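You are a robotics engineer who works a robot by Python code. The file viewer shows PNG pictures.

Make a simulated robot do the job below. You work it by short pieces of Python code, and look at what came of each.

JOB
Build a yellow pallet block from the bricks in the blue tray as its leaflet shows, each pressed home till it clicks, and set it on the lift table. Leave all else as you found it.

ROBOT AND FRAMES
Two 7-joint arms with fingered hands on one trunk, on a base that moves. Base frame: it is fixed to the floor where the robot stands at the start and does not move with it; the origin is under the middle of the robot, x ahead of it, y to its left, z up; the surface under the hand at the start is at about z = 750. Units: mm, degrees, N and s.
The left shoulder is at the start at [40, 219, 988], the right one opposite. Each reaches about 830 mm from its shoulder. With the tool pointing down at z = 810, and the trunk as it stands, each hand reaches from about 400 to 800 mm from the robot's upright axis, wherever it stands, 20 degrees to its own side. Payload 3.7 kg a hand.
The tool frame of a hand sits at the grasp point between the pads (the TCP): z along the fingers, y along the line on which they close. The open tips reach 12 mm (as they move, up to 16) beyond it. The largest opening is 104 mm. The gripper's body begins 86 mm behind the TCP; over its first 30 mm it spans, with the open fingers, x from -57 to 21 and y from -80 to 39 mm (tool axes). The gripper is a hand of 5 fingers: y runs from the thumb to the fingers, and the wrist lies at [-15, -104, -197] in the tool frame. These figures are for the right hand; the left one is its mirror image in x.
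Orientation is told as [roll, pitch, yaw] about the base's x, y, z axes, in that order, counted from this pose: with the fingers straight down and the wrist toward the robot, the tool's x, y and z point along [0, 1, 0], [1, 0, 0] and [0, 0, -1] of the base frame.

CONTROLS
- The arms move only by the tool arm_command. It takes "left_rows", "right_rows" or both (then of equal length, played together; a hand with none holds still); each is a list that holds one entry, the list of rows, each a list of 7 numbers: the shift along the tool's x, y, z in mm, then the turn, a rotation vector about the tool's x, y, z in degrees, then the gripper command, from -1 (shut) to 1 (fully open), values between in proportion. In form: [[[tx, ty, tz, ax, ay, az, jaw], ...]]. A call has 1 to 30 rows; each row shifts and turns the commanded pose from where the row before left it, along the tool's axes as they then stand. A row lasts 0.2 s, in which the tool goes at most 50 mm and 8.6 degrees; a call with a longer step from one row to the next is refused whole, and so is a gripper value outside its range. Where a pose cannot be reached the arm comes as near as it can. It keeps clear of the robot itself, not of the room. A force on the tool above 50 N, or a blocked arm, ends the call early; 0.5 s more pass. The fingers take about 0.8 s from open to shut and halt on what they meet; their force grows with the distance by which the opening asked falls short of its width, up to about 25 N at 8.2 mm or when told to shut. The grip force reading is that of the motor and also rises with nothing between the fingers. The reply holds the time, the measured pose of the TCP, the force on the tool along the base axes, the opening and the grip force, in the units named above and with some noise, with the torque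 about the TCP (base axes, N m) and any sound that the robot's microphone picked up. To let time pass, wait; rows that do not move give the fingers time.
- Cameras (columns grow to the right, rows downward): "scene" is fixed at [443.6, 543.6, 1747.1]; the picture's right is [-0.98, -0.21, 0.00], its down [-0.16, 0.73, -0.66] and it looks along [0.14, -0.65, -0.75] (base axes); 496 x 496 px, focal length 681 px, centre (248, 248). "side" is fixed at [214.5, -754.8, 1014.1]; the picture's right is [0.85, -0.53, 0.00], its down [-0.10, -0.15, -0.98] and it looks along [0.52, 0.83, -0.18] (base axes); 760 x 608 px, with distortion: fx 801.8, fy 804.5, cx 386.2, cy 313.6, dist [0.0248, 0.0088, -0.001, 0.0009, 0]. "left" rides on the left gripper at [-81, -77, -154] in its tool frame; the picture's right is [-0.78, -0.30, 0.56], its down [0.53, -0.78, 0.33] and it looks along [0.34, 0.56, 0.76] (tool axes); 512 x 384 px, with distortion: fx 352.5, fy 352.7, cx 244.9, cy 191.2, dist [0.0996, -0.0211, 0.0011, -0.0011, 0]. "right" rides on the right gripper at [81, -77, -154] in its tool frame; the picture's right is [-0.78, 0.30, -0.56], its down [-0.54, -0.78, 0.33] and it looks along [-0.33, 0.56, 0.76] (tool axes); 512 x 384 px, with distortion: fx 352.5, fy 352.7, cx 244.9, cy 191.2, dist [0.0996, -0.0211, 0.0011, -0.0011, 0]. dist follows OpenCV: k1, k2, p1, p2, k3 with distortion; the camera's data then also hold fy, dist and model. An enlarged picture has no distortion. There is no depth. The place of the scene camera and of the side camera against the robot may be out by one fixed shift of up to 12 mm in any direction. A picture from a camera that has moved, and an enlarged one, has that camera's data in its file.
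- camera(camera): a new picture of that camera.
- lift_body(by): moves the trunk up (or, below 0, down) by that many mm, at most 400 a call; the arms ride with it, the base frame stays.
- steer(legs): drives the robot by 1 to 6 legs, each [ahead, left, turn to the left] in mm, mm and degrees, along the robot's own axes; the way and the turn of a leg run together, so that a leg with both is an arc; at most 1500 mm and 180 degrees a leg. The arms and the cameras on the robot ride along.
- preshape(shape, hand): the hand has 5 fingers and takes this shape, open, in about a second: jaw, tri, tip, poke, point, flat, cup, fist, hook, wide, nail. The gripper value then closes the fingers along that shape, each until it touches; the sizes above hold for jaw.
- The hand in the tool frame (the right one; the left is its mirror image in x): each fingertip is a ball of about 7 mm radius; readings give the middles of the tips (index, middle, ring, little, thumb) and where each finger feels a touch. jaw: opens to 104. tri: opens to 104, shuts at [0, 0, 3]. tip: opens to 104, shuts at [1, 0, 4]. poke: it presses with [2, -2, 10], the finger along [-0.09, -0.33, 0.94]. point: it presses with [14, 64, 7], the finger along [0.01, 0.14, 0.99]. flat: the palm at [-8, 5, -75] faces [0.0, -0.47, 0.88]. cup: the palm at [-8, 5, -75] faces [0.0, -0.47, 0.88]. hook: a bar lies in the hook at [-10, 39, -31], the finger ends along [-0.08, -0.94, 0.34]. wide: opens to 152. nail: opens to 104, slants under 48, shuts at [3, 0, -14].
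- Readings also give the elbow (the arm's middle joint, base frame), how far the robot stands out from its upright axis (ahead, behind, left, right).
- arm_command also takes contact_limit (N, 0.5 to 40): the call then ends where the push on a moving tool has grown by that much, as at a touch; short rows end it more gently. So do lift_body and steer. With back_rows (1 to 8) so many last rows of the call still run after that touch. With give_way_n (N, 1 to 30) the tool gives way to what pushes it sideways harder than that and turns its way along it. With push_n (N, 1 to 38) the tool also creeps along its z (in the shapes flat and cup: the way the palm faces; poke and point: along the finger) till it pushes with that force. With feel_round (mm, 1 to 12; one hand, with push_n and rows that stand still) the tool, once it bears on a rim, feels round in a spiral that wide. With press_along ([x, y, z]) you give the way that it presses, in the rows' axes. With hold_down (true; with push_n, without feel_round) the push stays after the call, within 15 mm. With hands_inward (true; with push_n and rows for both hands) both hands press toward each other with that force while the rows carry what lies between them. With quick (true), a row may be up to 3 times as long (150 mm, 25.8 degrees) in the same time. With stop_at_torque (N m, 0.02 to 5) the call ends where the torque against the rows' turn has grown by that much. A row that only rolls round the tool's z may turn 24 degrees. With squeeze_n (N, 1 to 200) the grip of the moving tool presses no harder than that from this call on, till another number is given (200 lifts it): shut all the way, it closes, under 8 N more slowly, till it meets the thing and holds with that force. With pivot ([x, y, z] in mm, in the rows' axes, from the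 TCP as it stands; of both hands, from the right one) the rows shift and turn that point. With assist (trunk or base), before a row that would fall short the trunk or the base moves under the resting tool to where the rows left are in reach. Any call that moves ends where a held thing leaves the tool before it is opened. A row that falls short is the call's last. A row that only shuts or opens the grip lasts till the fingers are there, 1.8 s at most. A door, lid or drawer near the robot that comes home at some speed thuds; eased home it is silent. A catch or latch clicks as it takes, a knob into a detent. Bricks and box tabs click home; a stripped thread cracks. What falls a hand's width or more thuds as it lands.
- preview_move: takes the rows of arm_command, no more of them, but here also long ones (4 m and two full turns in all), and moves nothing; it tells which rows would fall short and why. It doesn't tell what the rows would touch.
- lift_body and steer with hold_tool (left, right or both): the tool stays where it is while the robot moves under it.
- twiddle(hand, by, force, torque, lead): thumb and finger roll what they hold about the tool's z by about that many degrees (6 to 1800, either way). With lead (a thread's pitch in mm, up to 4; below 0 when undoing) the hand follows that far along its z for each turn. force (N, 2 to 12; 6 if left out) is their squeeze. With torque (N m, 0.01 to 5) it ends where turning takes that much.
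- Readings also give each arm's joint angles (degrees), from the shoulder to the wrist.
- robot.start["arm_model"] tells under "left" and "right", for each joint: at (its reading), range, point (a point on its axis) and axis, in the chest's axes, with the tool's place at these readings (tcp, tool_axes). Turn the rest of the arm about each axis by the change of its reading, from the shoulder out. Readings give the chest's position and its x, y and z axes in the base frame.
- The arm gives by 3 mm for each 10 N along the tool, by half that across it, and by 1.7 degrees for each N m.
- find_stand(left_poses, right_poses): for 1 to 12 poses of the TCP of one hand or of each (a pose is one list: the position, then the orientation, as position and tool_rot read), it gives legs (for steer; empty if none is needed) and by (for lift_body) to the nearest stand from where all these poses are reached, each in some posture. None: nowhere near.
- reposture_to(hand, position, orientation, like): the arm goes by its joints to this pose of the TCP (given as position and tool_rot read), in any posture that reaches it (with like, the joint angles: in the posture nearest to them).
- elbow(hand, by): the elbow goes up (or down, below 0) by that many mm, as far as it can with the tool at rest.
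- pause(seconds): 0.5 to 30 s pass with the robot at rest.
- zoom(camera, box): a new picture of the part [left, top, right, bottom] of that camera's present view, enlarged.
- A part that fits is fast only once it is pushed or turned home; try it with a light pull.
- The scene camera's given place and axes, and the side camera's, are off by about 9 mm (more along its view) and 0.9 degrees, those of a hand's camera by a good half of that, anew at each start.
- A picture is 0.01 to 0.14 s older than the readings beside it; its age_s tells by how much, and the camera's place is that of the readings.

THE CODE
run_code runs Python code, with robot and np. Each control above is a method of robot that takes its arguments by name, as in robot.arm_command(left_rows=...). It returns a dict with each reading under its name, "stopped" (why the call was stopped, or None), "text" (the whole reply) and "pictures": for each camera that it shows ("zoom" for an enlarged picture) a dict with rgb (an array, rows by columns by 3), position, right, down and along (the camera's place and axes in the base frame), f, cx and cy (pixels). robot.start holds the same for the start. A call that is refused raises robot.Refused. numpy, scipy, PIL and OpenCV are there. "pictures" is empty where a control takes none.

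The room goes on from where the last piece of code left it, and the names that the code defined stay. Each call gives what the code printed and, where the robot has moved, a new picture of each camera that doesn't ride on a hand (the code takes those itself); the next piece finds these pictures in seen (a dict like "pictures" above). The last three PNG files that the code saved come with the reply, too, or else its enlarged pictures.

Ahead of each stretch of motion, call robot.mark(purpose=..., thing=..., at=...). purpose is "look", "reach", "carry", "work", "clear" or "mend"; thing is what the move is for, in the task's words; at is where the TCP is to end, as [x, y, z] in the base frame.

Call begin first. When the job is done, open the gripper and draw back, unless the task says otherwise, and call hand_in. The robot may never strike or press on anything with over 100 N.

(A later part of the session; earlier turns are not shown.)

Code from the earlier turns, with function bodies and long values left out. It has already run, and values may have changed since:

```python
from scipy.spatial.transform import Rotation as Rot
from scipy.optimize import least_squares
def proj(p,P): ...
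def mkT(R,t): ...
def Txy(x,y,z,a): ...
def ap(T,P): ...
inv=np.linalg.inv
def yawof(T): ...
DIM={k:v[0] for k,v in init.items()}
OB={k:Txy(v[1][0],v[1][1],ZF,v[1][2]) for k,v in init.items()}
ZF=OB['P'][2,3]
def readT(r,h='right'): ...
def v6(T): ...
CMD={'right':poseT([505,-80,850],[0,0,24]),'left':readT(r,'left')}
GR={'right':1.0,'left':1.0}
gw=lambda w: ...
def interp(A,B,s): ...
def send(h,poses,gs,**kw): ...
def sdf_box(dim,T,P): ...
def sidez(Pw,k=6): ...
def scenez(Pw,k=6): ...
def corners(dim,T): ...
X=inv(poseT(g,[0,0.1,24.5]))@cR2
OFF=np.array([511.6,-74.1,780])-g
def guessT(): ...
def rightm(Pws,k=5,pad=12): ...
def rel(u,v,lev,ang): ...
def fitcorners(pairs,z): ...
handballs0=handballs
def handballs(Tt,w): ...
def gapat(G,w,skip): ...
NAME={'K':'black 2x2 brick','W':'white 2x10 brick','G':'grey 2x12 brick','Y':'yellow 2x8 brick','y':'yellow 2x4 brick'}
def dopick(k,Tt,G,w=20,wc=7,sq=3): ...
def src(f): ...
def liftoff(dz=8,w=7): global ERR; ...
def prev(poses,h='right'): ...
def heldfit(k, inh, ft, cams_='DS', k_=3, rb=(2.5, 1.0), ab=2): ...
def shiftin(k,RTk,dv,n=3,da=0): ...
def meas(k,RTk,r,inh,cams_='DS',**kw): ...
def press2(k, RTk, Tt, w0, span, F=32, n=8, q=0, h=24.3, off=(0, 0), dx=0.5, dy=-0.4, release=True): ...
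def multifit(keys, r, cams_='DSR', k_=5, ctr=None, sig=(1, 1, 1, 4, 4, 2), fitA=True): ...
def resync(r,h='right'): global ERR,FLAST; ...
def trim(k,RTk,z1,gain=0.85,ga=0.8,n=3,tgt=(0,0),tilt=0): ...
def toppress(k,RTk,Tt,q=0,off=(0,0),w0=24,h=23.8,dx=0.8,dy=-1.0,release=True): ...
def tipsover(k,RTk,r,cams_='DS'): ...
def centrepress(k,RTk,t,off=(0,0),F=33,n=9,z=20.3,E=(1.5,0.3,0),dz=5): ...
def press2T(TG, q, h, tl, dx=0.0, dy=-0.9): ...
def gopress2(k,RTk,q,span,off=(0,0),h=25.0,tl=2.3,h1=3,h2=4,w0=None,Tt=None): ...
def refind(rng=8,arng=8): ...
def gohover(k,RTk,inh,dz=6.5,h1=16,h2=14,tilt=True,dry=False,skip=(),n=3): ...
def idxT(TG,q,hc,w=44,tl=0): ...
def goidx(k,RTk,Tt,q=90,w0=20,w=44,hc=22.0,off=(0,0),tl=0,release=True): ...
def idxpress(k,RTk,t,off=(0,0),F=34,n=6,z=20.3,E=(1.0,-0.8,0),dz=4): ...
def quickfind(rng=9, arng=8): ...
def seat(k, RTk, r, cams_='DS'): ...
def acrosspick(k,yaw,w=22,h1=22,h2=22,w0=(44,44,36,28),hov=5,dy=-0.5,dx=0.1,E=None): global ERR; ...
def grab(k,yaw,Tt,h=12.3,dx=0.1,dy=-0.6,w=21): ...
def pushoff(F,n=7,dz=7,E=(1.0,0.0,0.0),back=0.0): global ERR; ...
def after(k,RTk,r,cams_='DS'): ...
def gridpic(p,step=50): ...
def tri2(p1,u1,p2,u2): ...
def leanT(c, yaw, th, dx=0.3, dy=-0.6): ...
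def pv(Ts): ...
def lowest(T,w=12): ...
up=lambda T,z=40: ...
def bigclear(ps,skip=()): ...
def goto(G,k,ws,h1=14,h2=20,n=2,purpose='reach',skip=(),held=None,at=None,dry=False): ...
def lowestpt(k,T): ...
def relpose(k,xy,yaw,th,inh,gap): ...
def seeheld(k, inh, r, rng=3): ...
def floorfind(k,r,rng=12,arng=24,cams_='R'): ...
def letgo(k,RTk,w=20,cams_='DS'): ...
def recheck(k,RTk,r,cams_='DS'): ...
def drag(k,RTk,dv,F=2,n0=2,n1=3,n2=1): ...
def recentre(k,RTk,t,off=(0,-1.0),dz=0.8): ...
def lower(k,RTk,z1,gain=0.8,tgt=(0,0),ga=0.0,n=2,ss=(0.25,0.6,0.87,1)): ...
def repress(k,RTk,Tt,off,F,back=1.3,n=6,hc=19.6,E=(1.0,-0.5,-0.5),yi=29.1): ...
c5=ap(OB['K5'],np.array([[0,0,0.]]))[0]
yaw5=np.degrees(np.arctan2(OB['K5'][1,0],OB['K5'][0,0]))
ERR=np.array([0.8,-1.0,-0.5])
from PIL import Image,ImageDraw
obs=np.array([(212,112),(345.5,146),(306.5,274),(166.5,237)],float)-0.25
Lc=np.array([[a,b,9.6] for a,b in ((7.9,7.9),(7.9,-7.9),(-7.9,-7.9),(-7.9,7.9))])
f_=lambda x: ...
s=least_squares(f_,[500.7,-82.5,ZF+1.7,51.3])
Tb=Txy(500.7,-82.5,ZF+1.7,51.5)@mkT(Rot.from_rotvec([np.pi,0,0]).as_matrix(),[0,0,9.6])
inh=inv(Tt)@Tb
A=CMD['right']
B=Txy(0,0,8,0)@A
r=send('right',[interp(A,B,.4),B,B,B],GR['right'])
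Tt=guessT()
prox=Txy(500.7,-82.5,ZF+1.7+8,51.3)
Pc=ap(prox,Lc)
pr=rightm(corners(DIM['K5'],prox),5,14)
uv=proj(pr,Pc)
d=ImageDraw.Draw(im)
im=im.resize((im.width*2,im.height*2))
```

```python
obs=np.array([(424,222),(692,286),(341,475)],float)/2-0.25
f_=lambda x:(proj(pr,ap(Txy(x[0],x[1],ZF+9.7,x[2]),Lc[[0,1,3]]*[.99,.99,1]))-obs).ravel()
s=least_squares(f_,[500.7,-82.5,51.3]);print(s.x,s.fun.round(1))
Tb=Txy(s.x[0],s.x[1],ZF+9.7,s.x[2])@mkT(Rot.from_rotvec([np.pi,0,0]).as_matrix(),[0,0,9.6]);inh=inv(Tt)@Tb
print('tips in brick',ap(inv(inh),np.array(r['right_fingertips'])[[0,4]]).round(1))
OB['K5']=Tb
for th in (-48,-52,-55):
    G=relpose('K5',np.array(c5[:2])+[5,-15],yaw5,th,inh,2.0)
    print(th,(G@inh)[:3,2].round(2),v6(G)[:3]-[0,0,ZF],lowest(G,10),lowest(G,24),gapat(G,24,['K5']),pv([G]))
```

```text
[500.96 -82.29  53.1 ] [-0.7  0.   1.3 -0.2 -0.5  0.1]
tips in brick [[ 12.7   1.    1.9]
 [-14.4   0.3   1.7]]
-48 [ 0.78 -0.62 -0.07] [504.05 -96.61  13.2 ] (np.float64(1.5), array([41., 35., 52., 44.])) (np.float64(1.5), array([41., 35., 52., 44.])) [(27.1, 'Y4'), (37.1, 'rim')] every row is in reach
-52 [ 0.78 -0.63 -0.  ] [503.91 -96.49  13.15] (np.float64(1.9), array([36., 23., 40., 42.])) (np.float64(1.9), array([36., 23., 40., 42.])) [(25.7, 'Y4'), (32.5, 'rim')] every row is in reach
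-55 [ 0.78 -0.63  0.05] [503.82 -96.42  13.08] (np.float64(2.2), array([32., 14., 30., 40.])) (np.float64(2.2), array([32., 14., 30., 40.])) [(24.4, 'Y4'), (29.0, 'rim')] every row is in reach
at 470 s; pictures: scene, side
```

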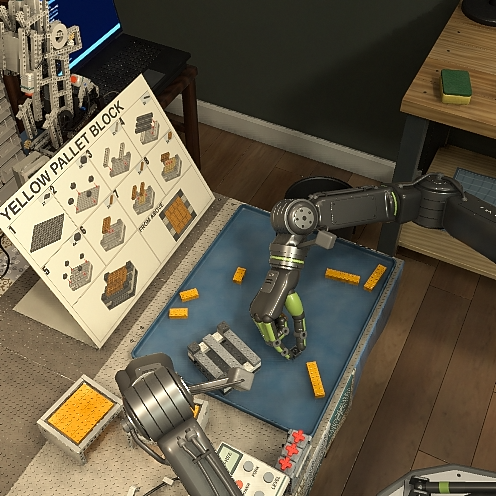

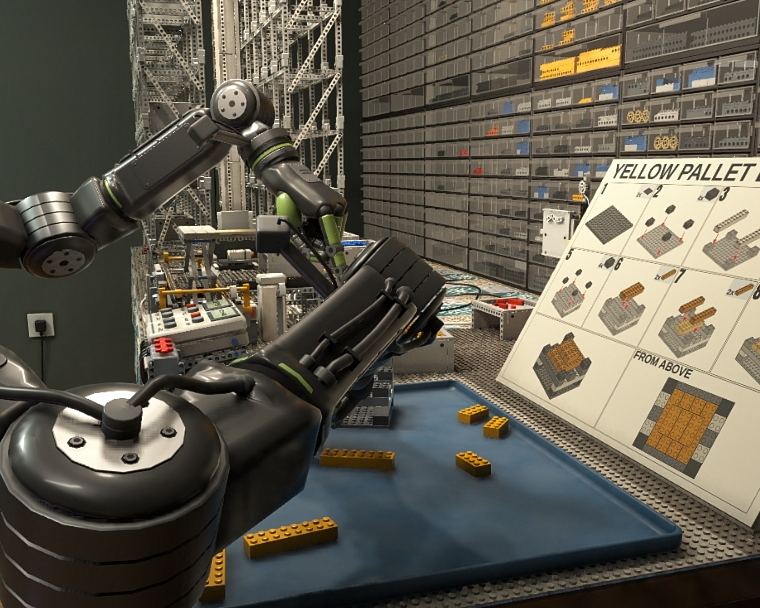

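```python
G=relpose('K5',np.array(c5[:2])+[5,-15],yaw5,-53,inh,3.5)
WH=10
r=goto(G,'K5',[10],h1=8,h2=10,n=3,purpose='mend',held=('K5',inh),skip=['K5'])
Tt=guessT();OB['K5']=Tt@inh
pr=rightm(corners(DIM['K5'],OB['K5']),4,25);pd=sidez(OB['K5'][:3,3]);pS=scenez(OB['K5'][:3,3])
def overlay(ps,T,k='K5',name='a.png',H=460):
    ims=[]
    for p in ps:
        a,b,h=DIM[k];P=ap(T,np.array([[x*(a*4-.1),y*(b*4-.1),z] for z in(0,h) for x,y in((1,1),(1,-1),(-1,-1),(-1,1))]))
        uv=proj(p,P);c=uv.mean(0);hw=max(np.abs(uv-c).max()*1.9,40);sc=H/(2*hw)
        im=Image.fromarray(np.ascontiguousarray(p['rgb']).astype(np.uint8)).transform((H,H),Image.AFFINE,(1/sc,0,c[0]-hw+.5,0,1/sc,c[1]-hw+.5),Image.BICUBIC)
        im=Image.fromarray((255*(np.array(im)/255.)**0.7).astype(np.uint8));d=ImageDraw.Draw(im);q=(uv-c+hw)*sc
        for i,x in enumerate(q): d.ellipse([x[0]-2,x[1]-2,x[0]+2,x[1]+2],fill=(255,0,0) if i<4 else (0,255,0))
        ims.append(np.array(im))
    Image.fromarray(np.hstack(ims)).save(name)
overlay([pr,pd,pS],OB['K5'])
print(v6(readT(r))[:3]-OFF-[0,0,ZF],v6(Tt)[:3]-[0,0,ZF])
```

```text
15 [-53.     0.    51.29] [(22.2, 'Y4'), (23.5, 'Y4'), (24.0, 'Y4'), (24.5, 'Y4'), (25.2, 'Y4'), (26.0, 'Y4'), (27.1, 'Y4'), (28.5, 'Y4'), (29.9, 'Y4'), (31.6, 'Y4'), (32.5, 'Y4'), (30.8, 'Y4'), (29.0, 'Y4'), (26.4, 'Y4'), (22.6, 'Y4')] (22, 'floor')
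every row is in reach
t 473.7 pos [502.6, -96.7, 766.5] rot [-53.1, -0.1, 51.0] F [0.7, 0.0, 0.8] Tq [0.01, 0.02, -0.03] w 11.7 gf 3.2 stopped: None
    {'left_mean force': [0.08, -0.24, -0.43], 'right_mean force': [-0.32, -0.46, 0.08], 'right_touch': [[0.1, 8.7, 4.5], None, None, None, [1.0, -7.4, 3.4]], "right joints allow a turn about the tool's z of": [130.0, -250.0]}
[[0.1, 13.4, 3.8], [-9.3, -2.7, -52.5], [-25.3, -5.3, -61.6], [-36.0, -7.1, -65.6], [0.3, -12.6, 2.8]]
[502.86 -97.02  13.11] [503.88 -96.47  14.63]
at 474 s; pictures: scene, side, a.png
```

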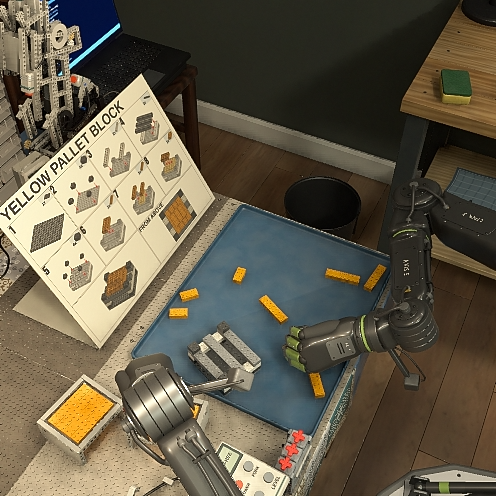

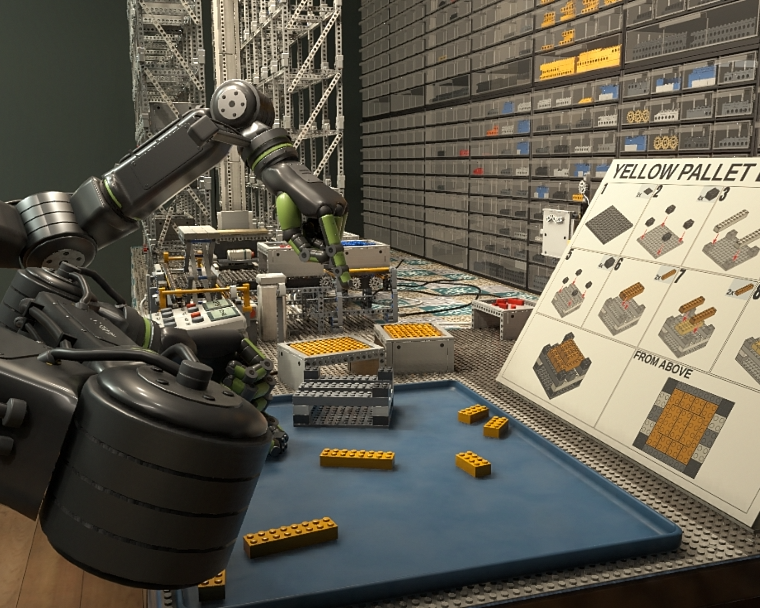

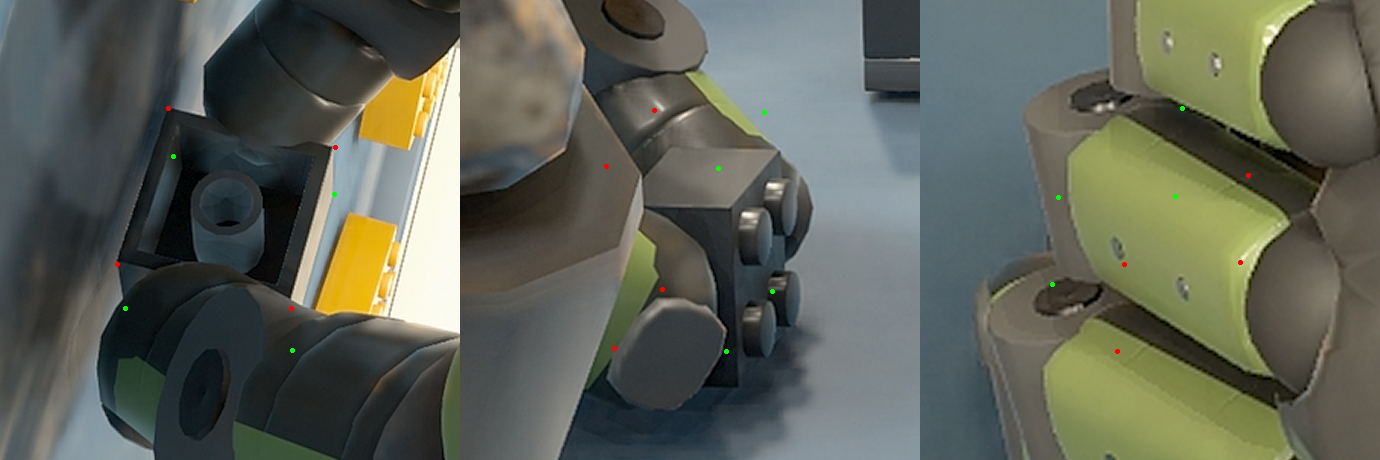

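```python
A=CMD['right']
robot.mark(purpose='mend',thing=NAME['K'],at=A[:3,3].tolist())
r=send('right',[A],gw(23))
pd=sidez(OB['K5'][:3,3]);pr=rightm(corners(DIM['K5'],OB['K5']),4,25)
# brick on its side, on the floor
Tb=OB['K5'].copy();zdir=Tb[:3,2].copy();zdir[2]=0;zdir/=np.linalg.norm(zdir)
xdir=np.cross(zdir,[0,0,1.]);xdir*=np.sign(xdir@Tb[:3,0]);ydir=np.cross(zdir,xdir)
cen=ap(Tb,np.array([[0,0,4.8]]))[0];cen[2]=ZF+7.9
OB['K5']=mkT(np.c_[xdir,ydir,zdir],cen-4.8*zdir)
overlay([pr,pd],OB['K5']);print(v6(OB['K5']),OB['K5'][:3,:3].round(2))
```

```text
t 475.0 pos [502.2, -96.2, 766.4] rot [-53.1, -0.1, 51.0] F [0.5, -0.3, 0.6] Tq [0.02, 0.0, -0.03] w 22.7 gf 0.2 stopped: None
    {'left_mean force': [0.06, 0.13, -0.08], 'right_mean force': [-0.35, 0.13, -0.05], "right joints allow a turn about the tool's z of": [130.0, -250.0]}
[505.16 -96.64 758.68  83.4   40.    40.  ] [[ 0.63  0.    0.78]
 [ 0.78  0.   -0.63]
 [-0.    1.    0.  ]]
at 475 s; pictures: scene, side, a.png
```

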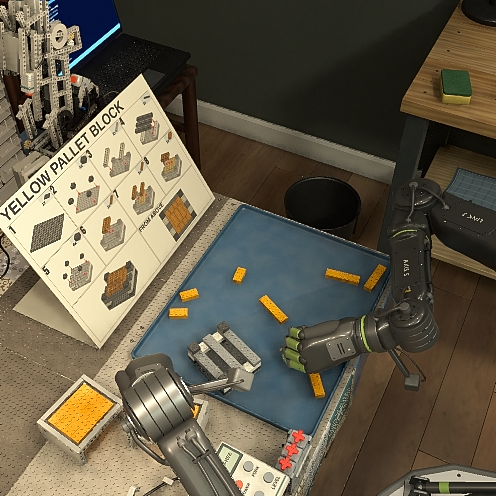

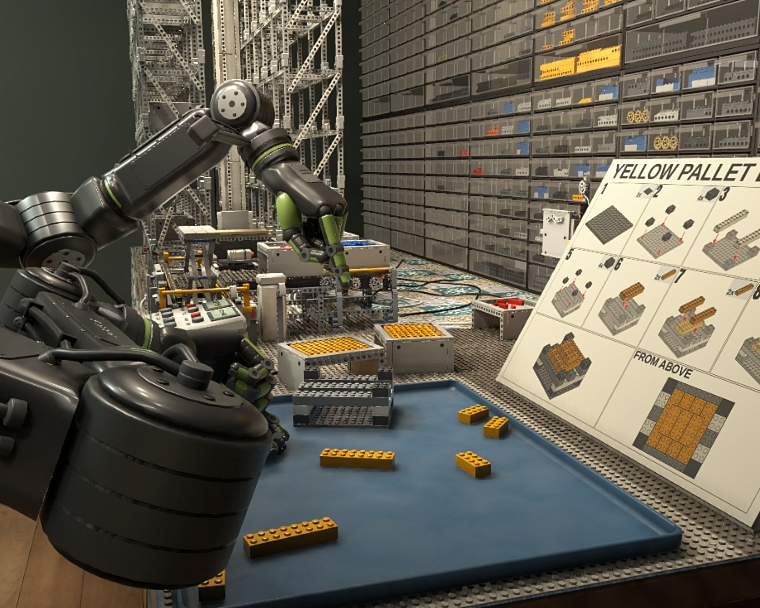

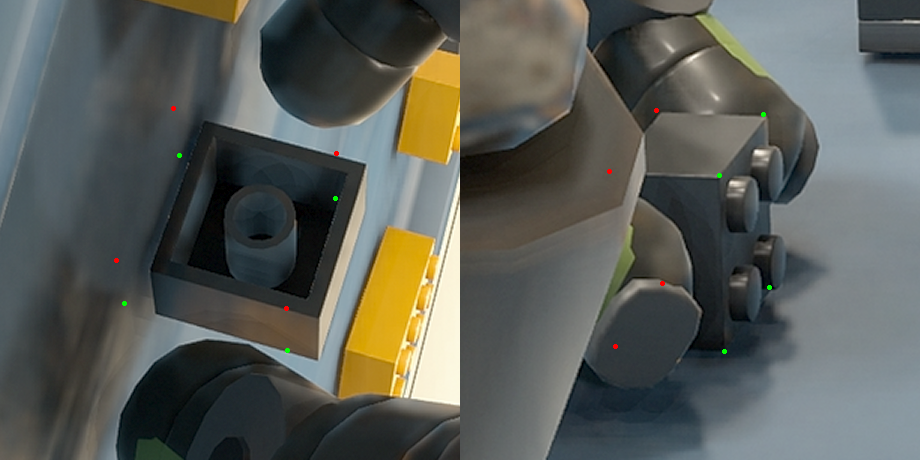

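```python
cS=ap(OB['K5'],np.array([[0,0,6.3]]))[0];cS[2]=ZF+10.8
yawS=np.degrees(np.arctan2(OB['K5'][1,0],OB['K5'][0,0]));print(cS,yawS)
G=leanT(cS,yawS,38)
Gh=Txy(0,0,6,0)@G
ps=goto(Gh,'K5',[23],h1=8,h2=6,n=2,purpose='mend',skip=['K5'],dry=True)
print([float(lowest(Txy(*(ERR-OFF),0)@p,23)[0]) for p in ps])
print([round(float((sdf_box(DIM['K5'],OB['K5'],handballs(Txy(*(ERR-OFF),0)@p,23)[0])-handballs(Txy(*(ERR-OFF),0)@p,23)[1]).min()),1) for p in ps])
```

```text
[ 510.07 -100.59  761.58] 51.24306528741596
15 [38.    0.   51.24] [(26.7, 'Y4'), (29.7, 'Y4'), (32.3, 'Y4'), (34.6, 'Y4'), (36.8, 'G3'), (36.3, 'G3'), (36.1, 'G3'), (36.0, 'G3'), (36.0, 'G3'), (36.0, 'G3'), (35.8, 'G3'), (32.5, 'Y1'), (28.0, 'Y1'), (23.9, 'Y1'), (19.6, 'Y1')] (23, 'Y1')
every row is in reach
[7.1, 7.9, 8.5, 9.1, 9.6, 10.2, 10.8, 11.4, 11.4, 11.1, 10.7, 10.4, 10.0, 9.4, 6.9]
[3.0, 3.1, 3.3, 3.6, 3.9, 4.1, 4.4, 4.6, 4.5, 4.4, 4.2, 4.0, 3.8, 3.5, 2.9]
at 475 s; pictures: scene, side
```

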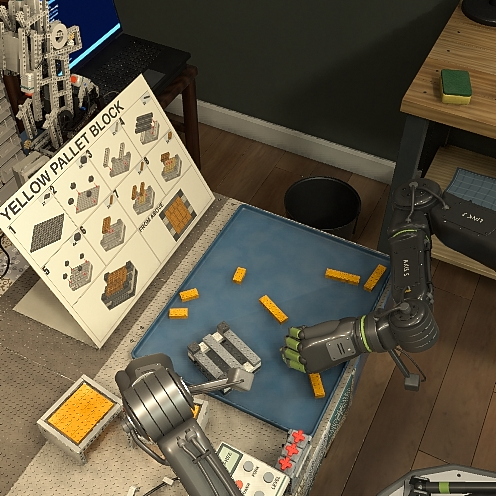

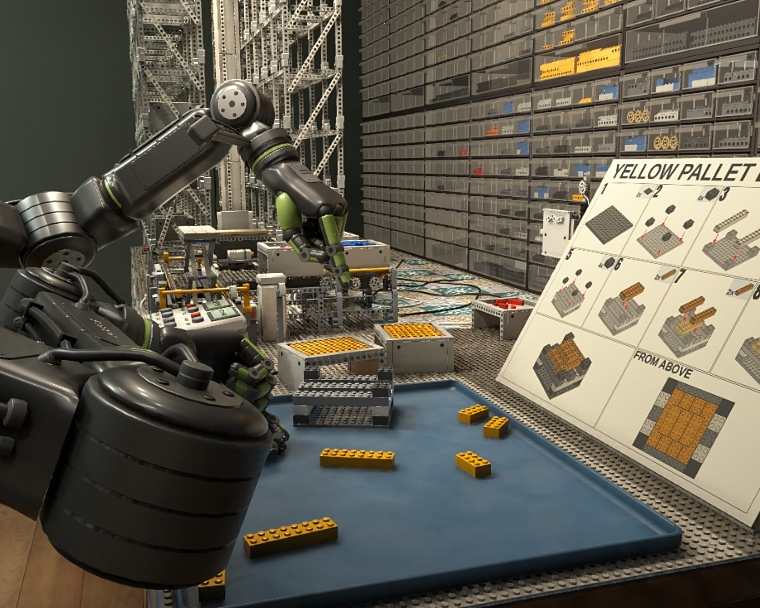

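```python
r=goto(Gh,'K5',[26,28,28,28,28,28,28,28,28,28,28,28,26,24,24],h1=8,h2=6,n=2,purpose='mend',skip=['K5'])
Tt=guessT();pr=rightm(corners(DIM['K5'],OB['K5']),4,25);pd=sidez(OB['K5'][:3,3]);pS=scenez(OB['K5'][:3,3])
overlay([pr,pd,pS],OB['K5'])
print(v6(readT(r))[:3]-OFF-[0,0,ZF],v6(Tt)[:3]-[0,0,ZF])
```

```text
15 [38.    0.   51.24] [(27.5, 'Y4'), (31.0, 'Y4'), (33.5, 'Y4'), (35.6, 'G3'), (34.9, 'G3'), (34.5, 'G3'), (34.2, 'G3'), (34.1, 'G3'), (34.1, 'G3'), (34.1, 'G3'), (33.9, 'G3'), (32.5, 'Y1'), (28.0, 'Y1'), (23.9, 'Y1'), (19.6, 'Y1')] (23, 'Y1')
every row is in reach
t 478.7 pos [511.4, -100.5, 770.8] rot [37.8, -0.1, 51.2] F [-0.3, -0.8, 0.1] Tq [-0.01, 0.01, 0.0] w 23.5 gf 0.2 stopped: None
    {'left_mean force': [0.36, 0.09, -0.07], 'right_mean force': [-0.31, -0.04, -0.12], "right joints allow a turn about the tool's z of": [180.0, -70.0]}
[[0.5, 18.8, 3.9], [-7.8, -4.8, -46.7], [-25.2, -6.5, -56.7], [-36.8, -8.8, -62.1], [0.2, -20.0, 2.6]]
[ 511.66 -100.82   17.41] [ 512.36 -101.65   19.45]
at 479 s; pictures: scene, side, a.png
```

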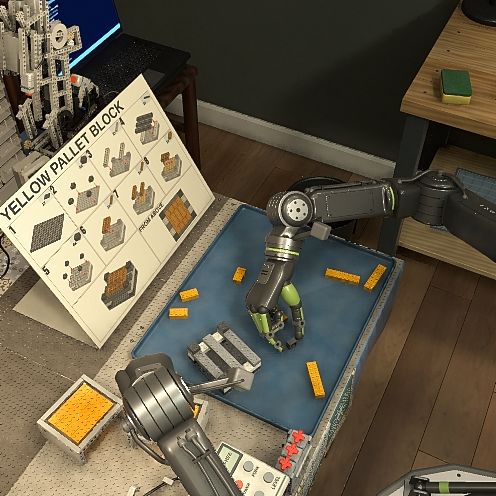

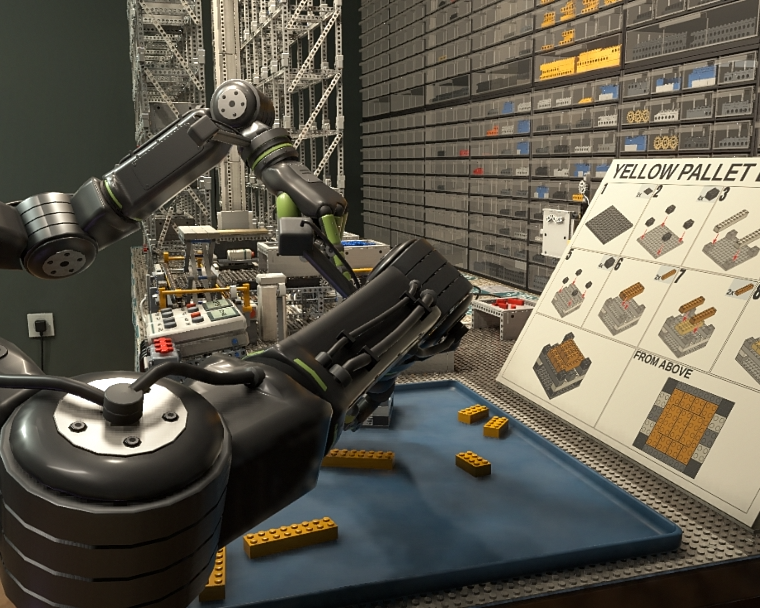

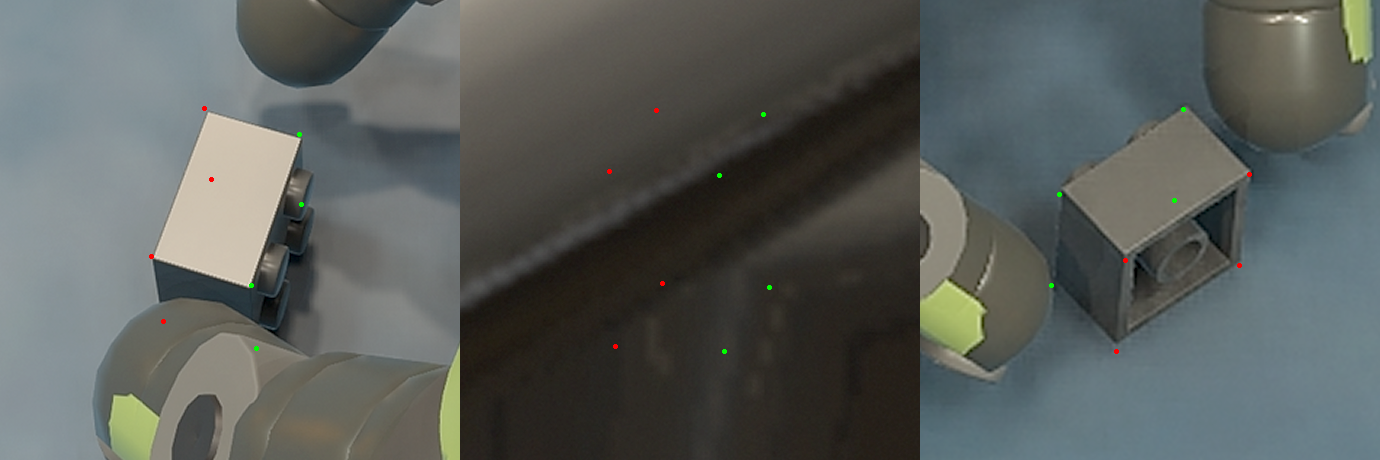

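```python
ERR=ERR+np.array([-0.7,0.8,-1.8]);Tt=guessT()
cS[2]=ZF+10.8;G=leanT(cS,yawS,38)
r=dopick('K5',Tt,G,w=23,wc=7,sq=3)
Tt=guessT();pr=rightm(corners(DIM['K5'],OB['K5']),4,25);pS=scenez(OB['K5'][:3,3])
overlay([pr,pS],OB['K5'])
print(v6(readT(r))[:3]-OFF-[0,0,ZF],v6(Tt)[:3]-[0,0,ZF])
```

```text
t 480.5 pos [512.2, -102.0, 767.4] rot [37.7, -0.1, 51.2] F [0.2, 0.1, -0.8] Tq [0.01, 0.0, 0.03] w 13.1 gf 2.4 stopped: None
    {'left_mean force': [0.24, 0.04, -0.38], 'right_mean force': [-0.07, -0.02, -0.14], 'right_touch': [[0.8, 6.6, 3.9], None, None, None, [-0.3, -8.8, 3.3]], "right joints allow a turn about the tool's z of": [180.0, -70.0]}
[[1.7, 12.5, 3.6], [-7.3, -3.1, -52.3], [-25.6, -6.6, -59.4], [-36.5, -6.9, -65.4], [-0.3, -13.7, 3.1]]
[ 512.46 -102.32   14.01] [ 512.36 -101.65   13.45]
at 480 s; pictures: scene, side, a.png
```

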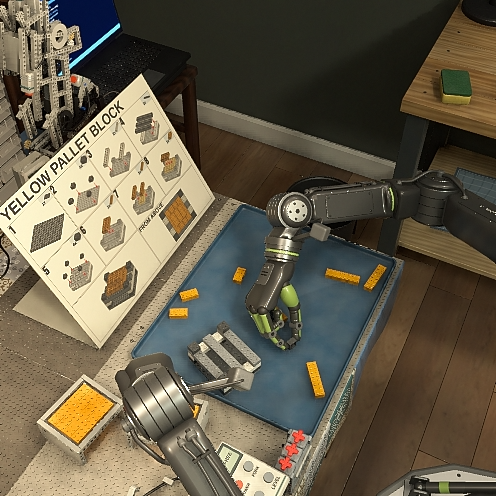

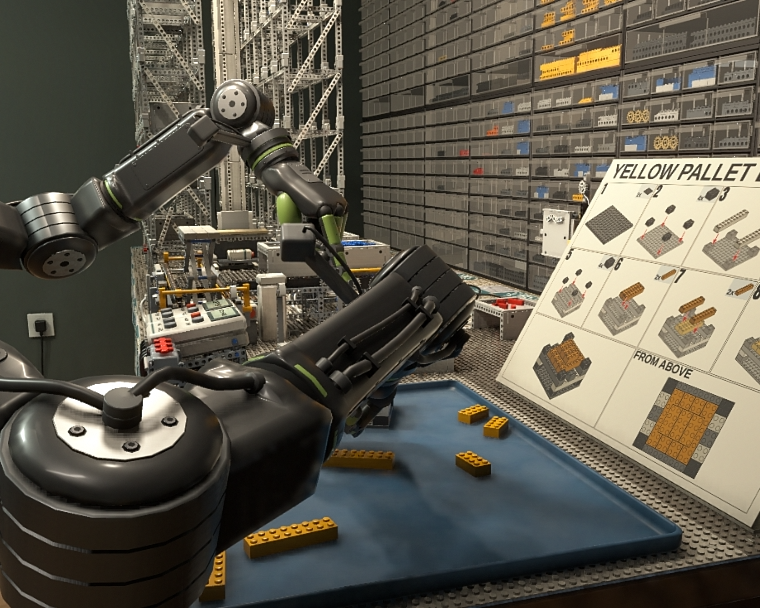

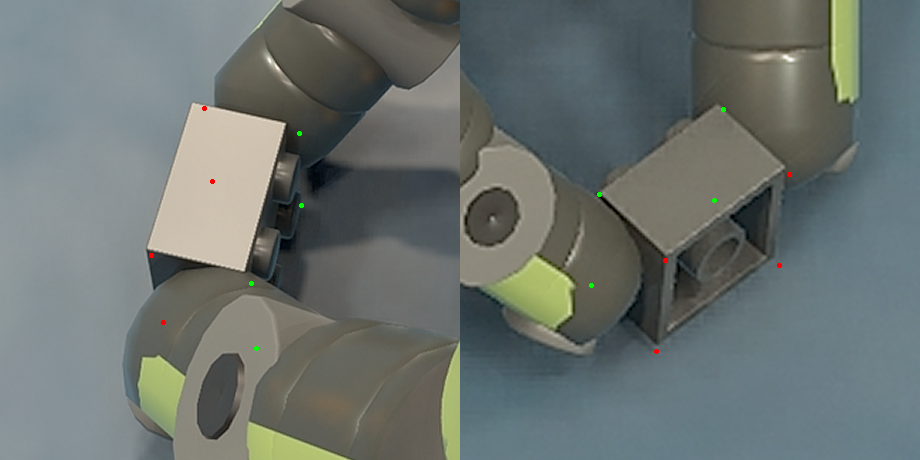

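```python
Tt,inh=heldfit('K5',inv(guessT())@OB['K5'],r['right_fingertips'],ab=0.01,k_=5)
pr=rightm(corners(DIM['K5'],OB['K5']),5,25)
overlay([pr,pS],OB['K5'],name='b.png',H=600)
print(OB['K5'].round(2))
```

```text
[('R', 'K5', 65, 67, 0.25)]
in hand [ 3.67 -0.21 11.51  3.88 50.76  1.07]  tips in brick [[12.1, 5.4, 7.2], [-14.1, 3.4, 7.7]]
[[  0.59   0.01   0.81 504.44]
 [  0.81   0.05  -0.59 -95.57]
 [ -0.05   1.     0.02 757.42]
 [  0.     0.     0.     1.  ]]
at 480 s; pictures: a.png, b.png
```

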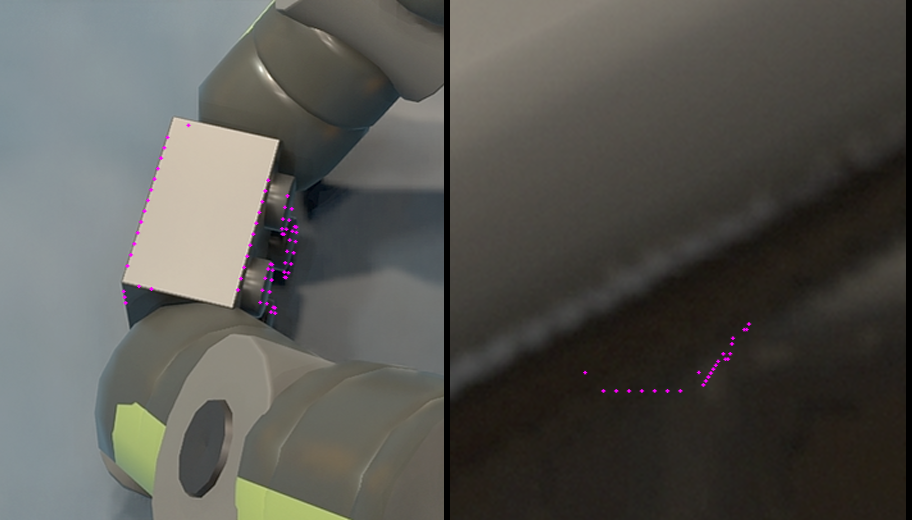

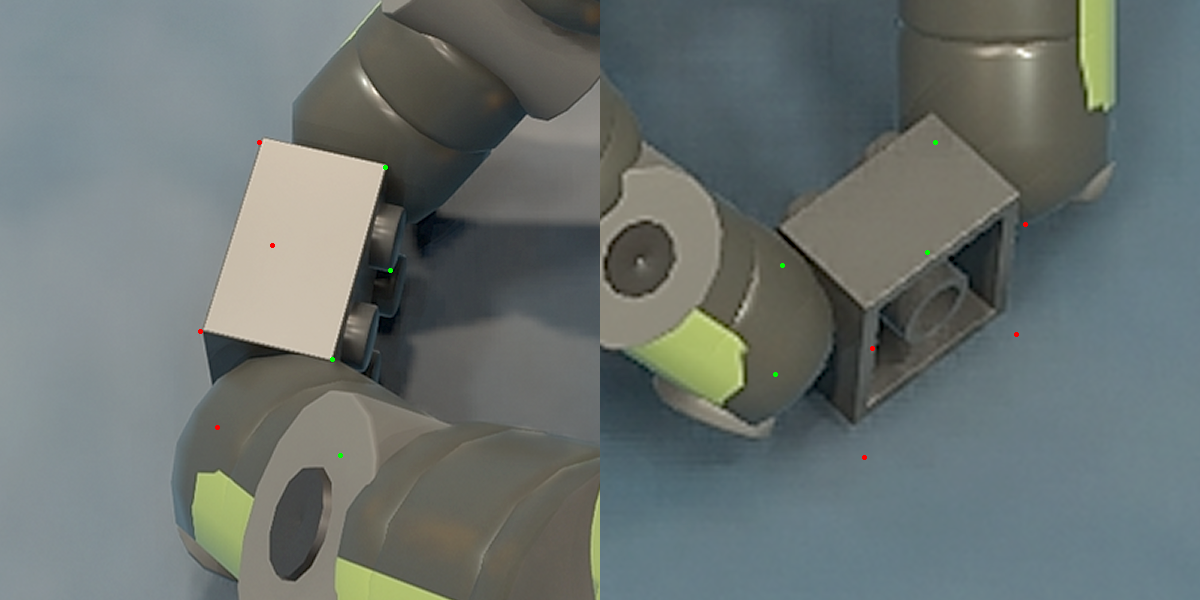

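```python
Tb=OB['K5'].copy();cen=ap(Tb,np.array([[0,0,4.8]]))[0];cam=(guessT()@X)[:3,3];dr=(cam-cen)/np.linalg.norm(cam-cen)
s_=(ZF+8.2-cen[2])/dr[2];Tb[:3,3]+=s_*dr;inh=inv(guessT())@Tb;OB['K5']=Tb
print(s_,ap(inv(inh),np.array(r['right_fingertips'])[[0,4]]).round(1))
for th in (-48,-50,-52):
    G=relpose('K5',np.array(c5[:2])+[12,-12],yaw5+1,th,inh,2.0)
    print(th,(G@inh)[:3,2].round(2),v6(G)[:3]-[0,0,ZF],lowest(G,10),gapat(G,24,['K5']),pv([G]))
```

```text
1.6155820909545837 [[ 12.8   4.    6.9]
 [-13.4   2.    7.4]]
-48 [0.07 0.01 1.  ] [511.02 -93.63  12.86] (np.float64(1.2), array([41., 35., 52., 44.])) [(27.0, 'Y4'), (32.1, 'G3')] every row is in reach
-50 [0.04 0.03 1.  ] [510.95 -93.58  12.4 ] (np.float64(1.0), array([38., 28., 45., 42.])) [(25.3, 'Y4'), (32.3, 'G3')] every row is in reach
-52 [0.02 0.05 1.  ] [510.88 -93.52  12.29] (np.float64(1.1), array([35., 22., 39., 41.])) [(23.8, 'Y4'), (32.5, 'G3')] every row is in reach
at 480 s; pictures: scene, side
```

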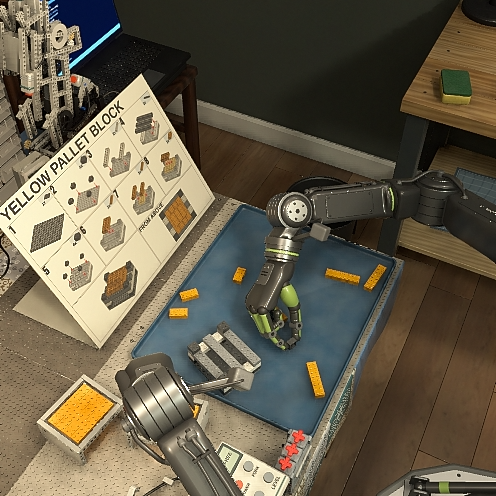

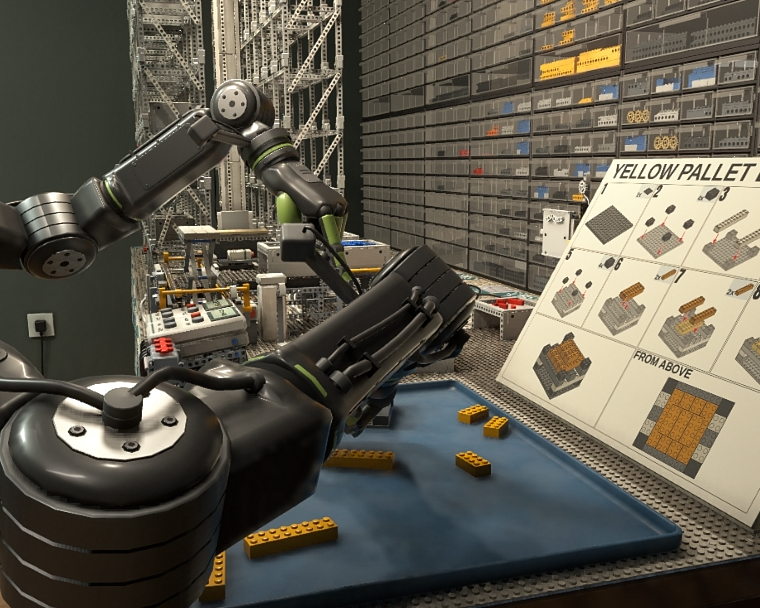

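```python
G=relpose('K5',np.array(c5[:2])+[10,-14],yaw5+1,-50,inh,3.8)
r=goto(G,'K5',[10],h1=10,h2=10,n=2,purpose='mend',held=('K5',inh),skip=['K5'])
Tt=guessT();OB['K5']=Tt@inh
pr=rightm(corners(DIM['K5'],OB['K5']),4,25);pd=sidez(OB['K5'][:3,3])
overlay([pr,pd],OB['K5'])
print(v6(readT(r))[:3]-OFF-[0,0,ZF],v6(Tt)[:3]-[0,0,ZF])
```

```text
14 [-50.     0.    52.29] [(16.5, 'Y1'), (23.2, 'Y1'), (28.7, 'Y1'), (34.3, 'Y1'), (37.0, 'Y1'), (37.3, 'Y1'), (37.6, 'Y1'), (37.5, 'Y4'), (37.5, 'Y4'), (37.2, 'Y1'), (36.2, 'Y4'), (34.1, 'Y4'), (31.3, 'Y4'), (25.8, 'Y4')] (26, 'Y1')
every row is in reach
t 484.0 pos [507.6, -96.0, 767.8] rot [-50.2, -0.1, 52.1] F [0.3, -0.2, -0.4] Tq [0.01, -0.02, -0.03] w 11.9 gf 3.0 stopped: None
    {'left_mean force': [0.16, -0.04, 0.19], 'right_mean force': [0.1, 0.14, -0.08], 'right_touch': [[0.3, 7.8, 4.3], None, None, None, [0.1, -7.7, 3.3]], "right joints allow a turn about the tool's z of": [130.0, -250.0]}
[[-0.2, 12.9, 4.3], [-7.7, -3.0, -52.7], [-25.4, -5.9, -61.2], [-36.5, -6.9, -65.4], [-0.3, -13.7, 3.1]]
[507.86 -96.32  14.41] [508.95 -95.58  14.2 ]
at 484 s; pictures: scene, side, a.png
```

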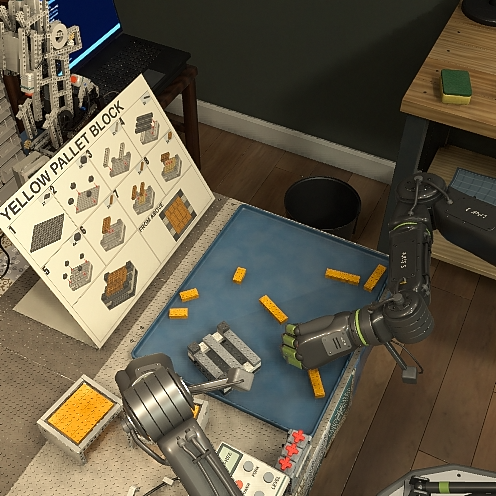

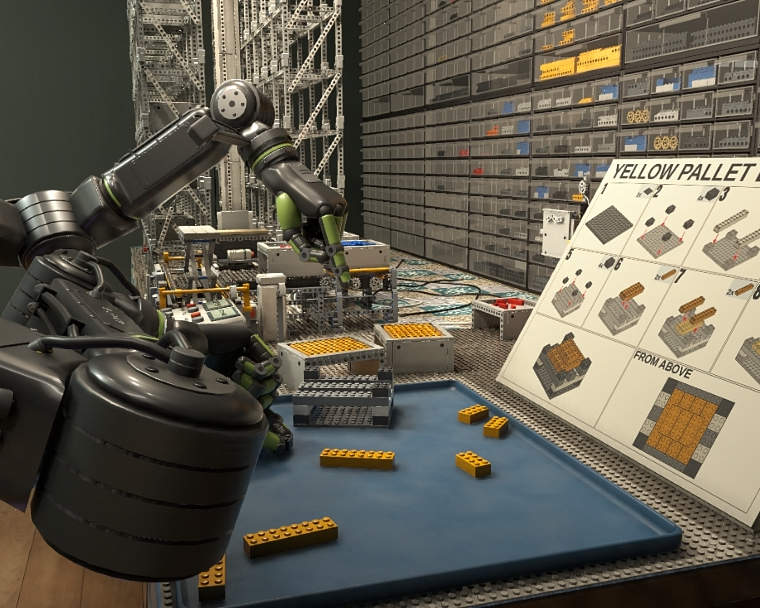

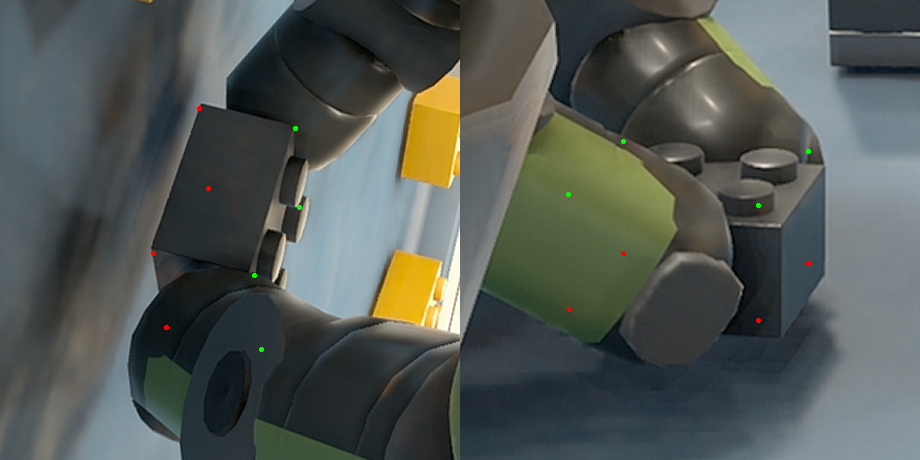

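```python
A=CMD['right'];B=Txy(0,0,-1.0,0)@A
robot.mark(purpose='mend',thing=NAME['K'],at=B[:3,3].tolist())
r=send('right',[B,B],[GR['right'],gw(24)])
c_=OB['K5'][:3,3]+np.array([1.3,-0.9,0]);OB['K5']=Txy(c_[0],c_[1],ZF,yawof(OB['K5']))
pr=rightm(corners(DIM['K5'],OB['K5']),4,25);pd=sidez(OB['K5'][:3,3])
overlay([pr,pd],OB['K5']);print(v6(OB['K5']))
```

```text
t 485.4 pos [510.5, -96.6, 766.9] rot [-50.1, 0.0, 52.0] F [-0.5, 0.0, 0.0] Tq [0.0, -0.01, -0.01] w 23.2 gf 0.1 stopped: None
    {"right joints allow a turn about the tool's z of": [130.0, -250.0]}
[ 513.69 -100.2   750.78    0.      0.     49.78]
at 485 s; pictures: scene, side, a.png
```

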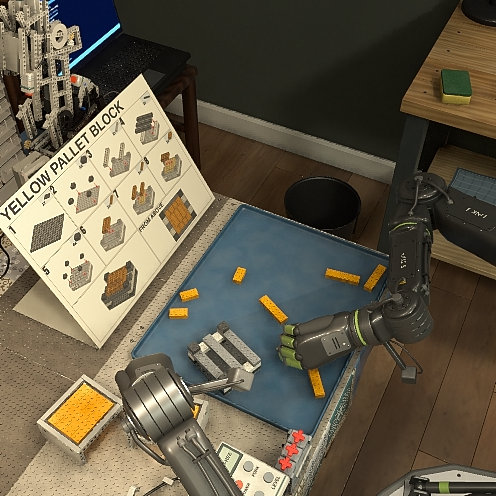

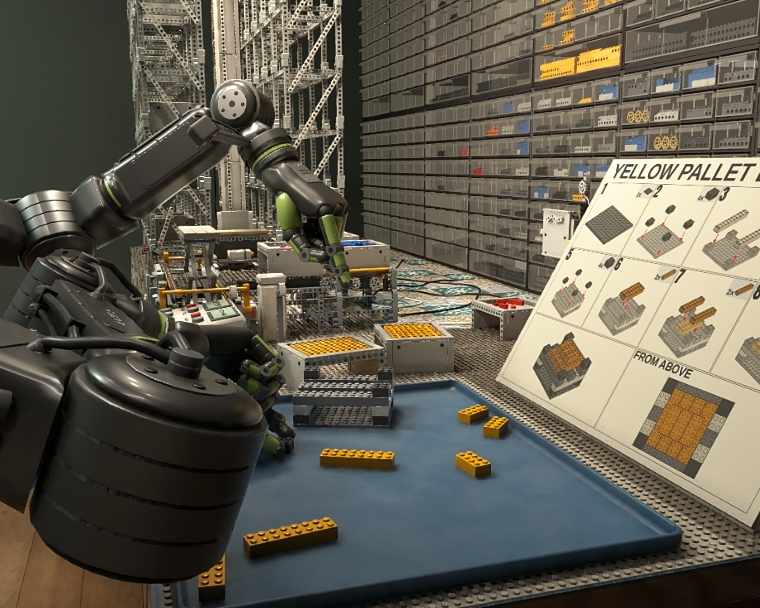

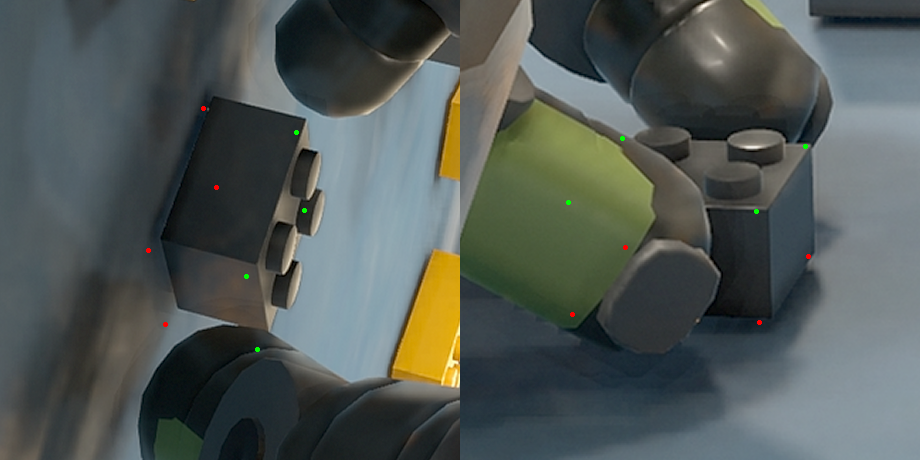

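```python
OB['K5']=Txy(514.8,-99.9,ZF,52)
r,Tt=acrosspick('K5',52,w=23,h1=8,h2=5,w0=(26,28,28,28,28,26),hov=5,E=(-1.5,-0.5,0.5))
```

```text
9 [ 0.  0. 52.] [(4.9, 'K5'), (6.6, 'K5'), (7.2, 'K5'), (7.6, 'K5'), (7.7, 'K5'), (6.6, 'K5'), (4.9, 'K5'), (4.4, 'K5'), (3.3, 'K5')]
every row is in reach
t 487.8 pos [515.1, -99.6, 771.1] rot [0.1, 0.2, 51.8] F [0.1, 0.3, -0.5] Tq [0.04, 0.04, 0.02] w 21.0 gf 0.1 stopped: None
    {'left_mean force': [-0.49, 0.46, 0.05], 'right_mean force': [-0.09, -0.01, -0.18], "right joints allow a turn about the tool's z of": [150.0, -180.0]}
[[0.4, 17.5, 3.5], [-9.3, -3.4, -47.0], [-24.9, -6.7, -54.7], [-36.7, -8.0, -60.5], [0.3, -18.7, 2.5]]
[('R', 'K5', 131, 132, 0.25), ('D', 'K5', 55, 60, 0.33), ('S', 'K5', 123, 134, 0.22)]
K5 moved [-0.59 -0.01  0.    0.    0.   -0.37]
 tool [516.33 -99.52 769.99] [ 0.01 -0.01 51.95]  minus cmd [-0.1  -0.78 -0.31] [ 0.01 -0.01 -0.05]
tips in brick [[19.2, -0.8, 13.1], [-17.0, -1.2, 14.1]] TCP over floor 16.59
at 488 s; pictures: scene, side, a.png
```

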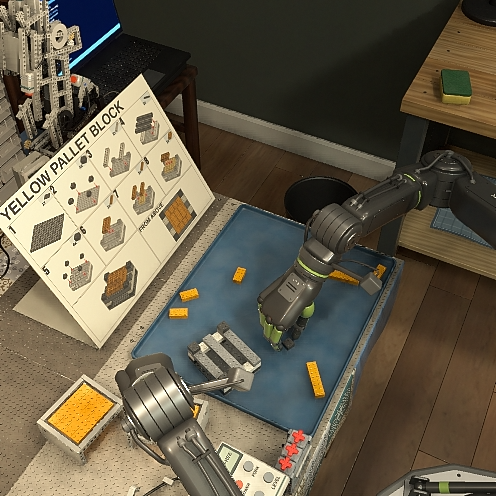

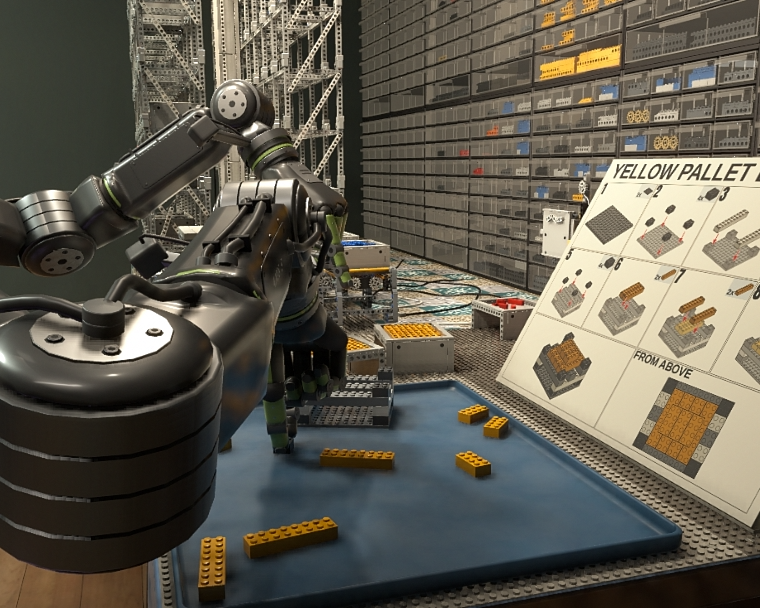

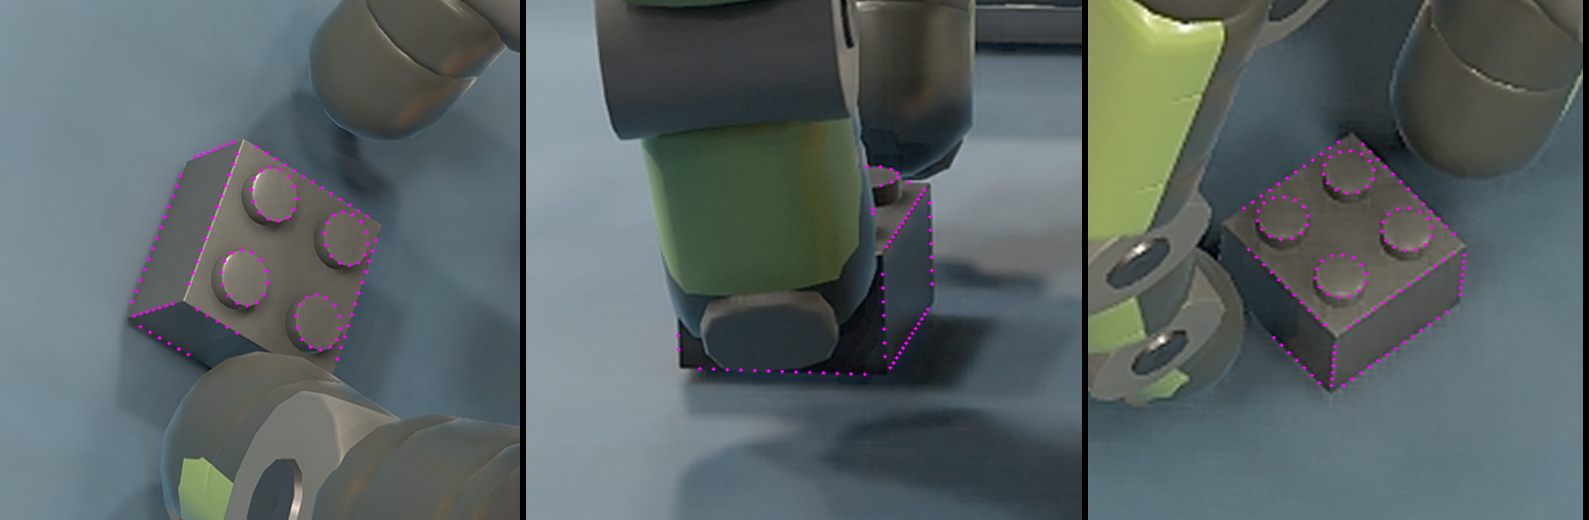

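```python
OB['K5']=OB['K5']@Txy(0,0,0,-90);RK5=rel(-40,-32,3,0)
r,Tt,inh=grab('K5',52,Tt,h=12.3,w=21)
WH=10;ERR=np.array([0.3,-0.8,0.])
ps=gohover('K5',RK5,inh,dz=6.5,h1=42,h2=20,tilt=False,dry=True)
```

```text
t 489.5 pos [512.2, -101.3, 766.2] rot [0.0, -0.1, 51.4] F [1.2, 0.8, 2.2] Tq [0.08, -0.05, 0.0] w 13.0 gf 2.4 stopped: None
    {'left_mean force': [0.1, 0.48, -0.13], 'right_mean force': [0.73, 0.47, 1.74], 'right_touch': [[1.6, 13.9, 9.1], None, None, None, [0.1, -6.3, 2.5]], "right joints allow a turn about the tool's z of": [150.0, -180.0]}
[[0.9, 14.0, 4.0], [-8.8, -3.7, -48.5], [-25.1, -7.4, -56.8], [-37.3, -8.1, -62.0], [0.4, -14.2, 2.8]]
[('R', 'K5', 116, 116, 0.3)]
in hand [ 1.5  -0.   10.77  1.54 -0.73 90.26]  tips in brick [[0.5, 13.8, 7.1], [1.1, -14.4, 7.6]]
7 [ 0.    0.   54.09] [(30.3, 'G3'), (32.5, 'G3'), (31.8, 'G3'), (19.3, 'G3'), (16.5, 'G3'), (12.7, 'G3'), (4.5, 'G3')]
every row is in reach
at 489 s; pictures: scene, side, a.png
```

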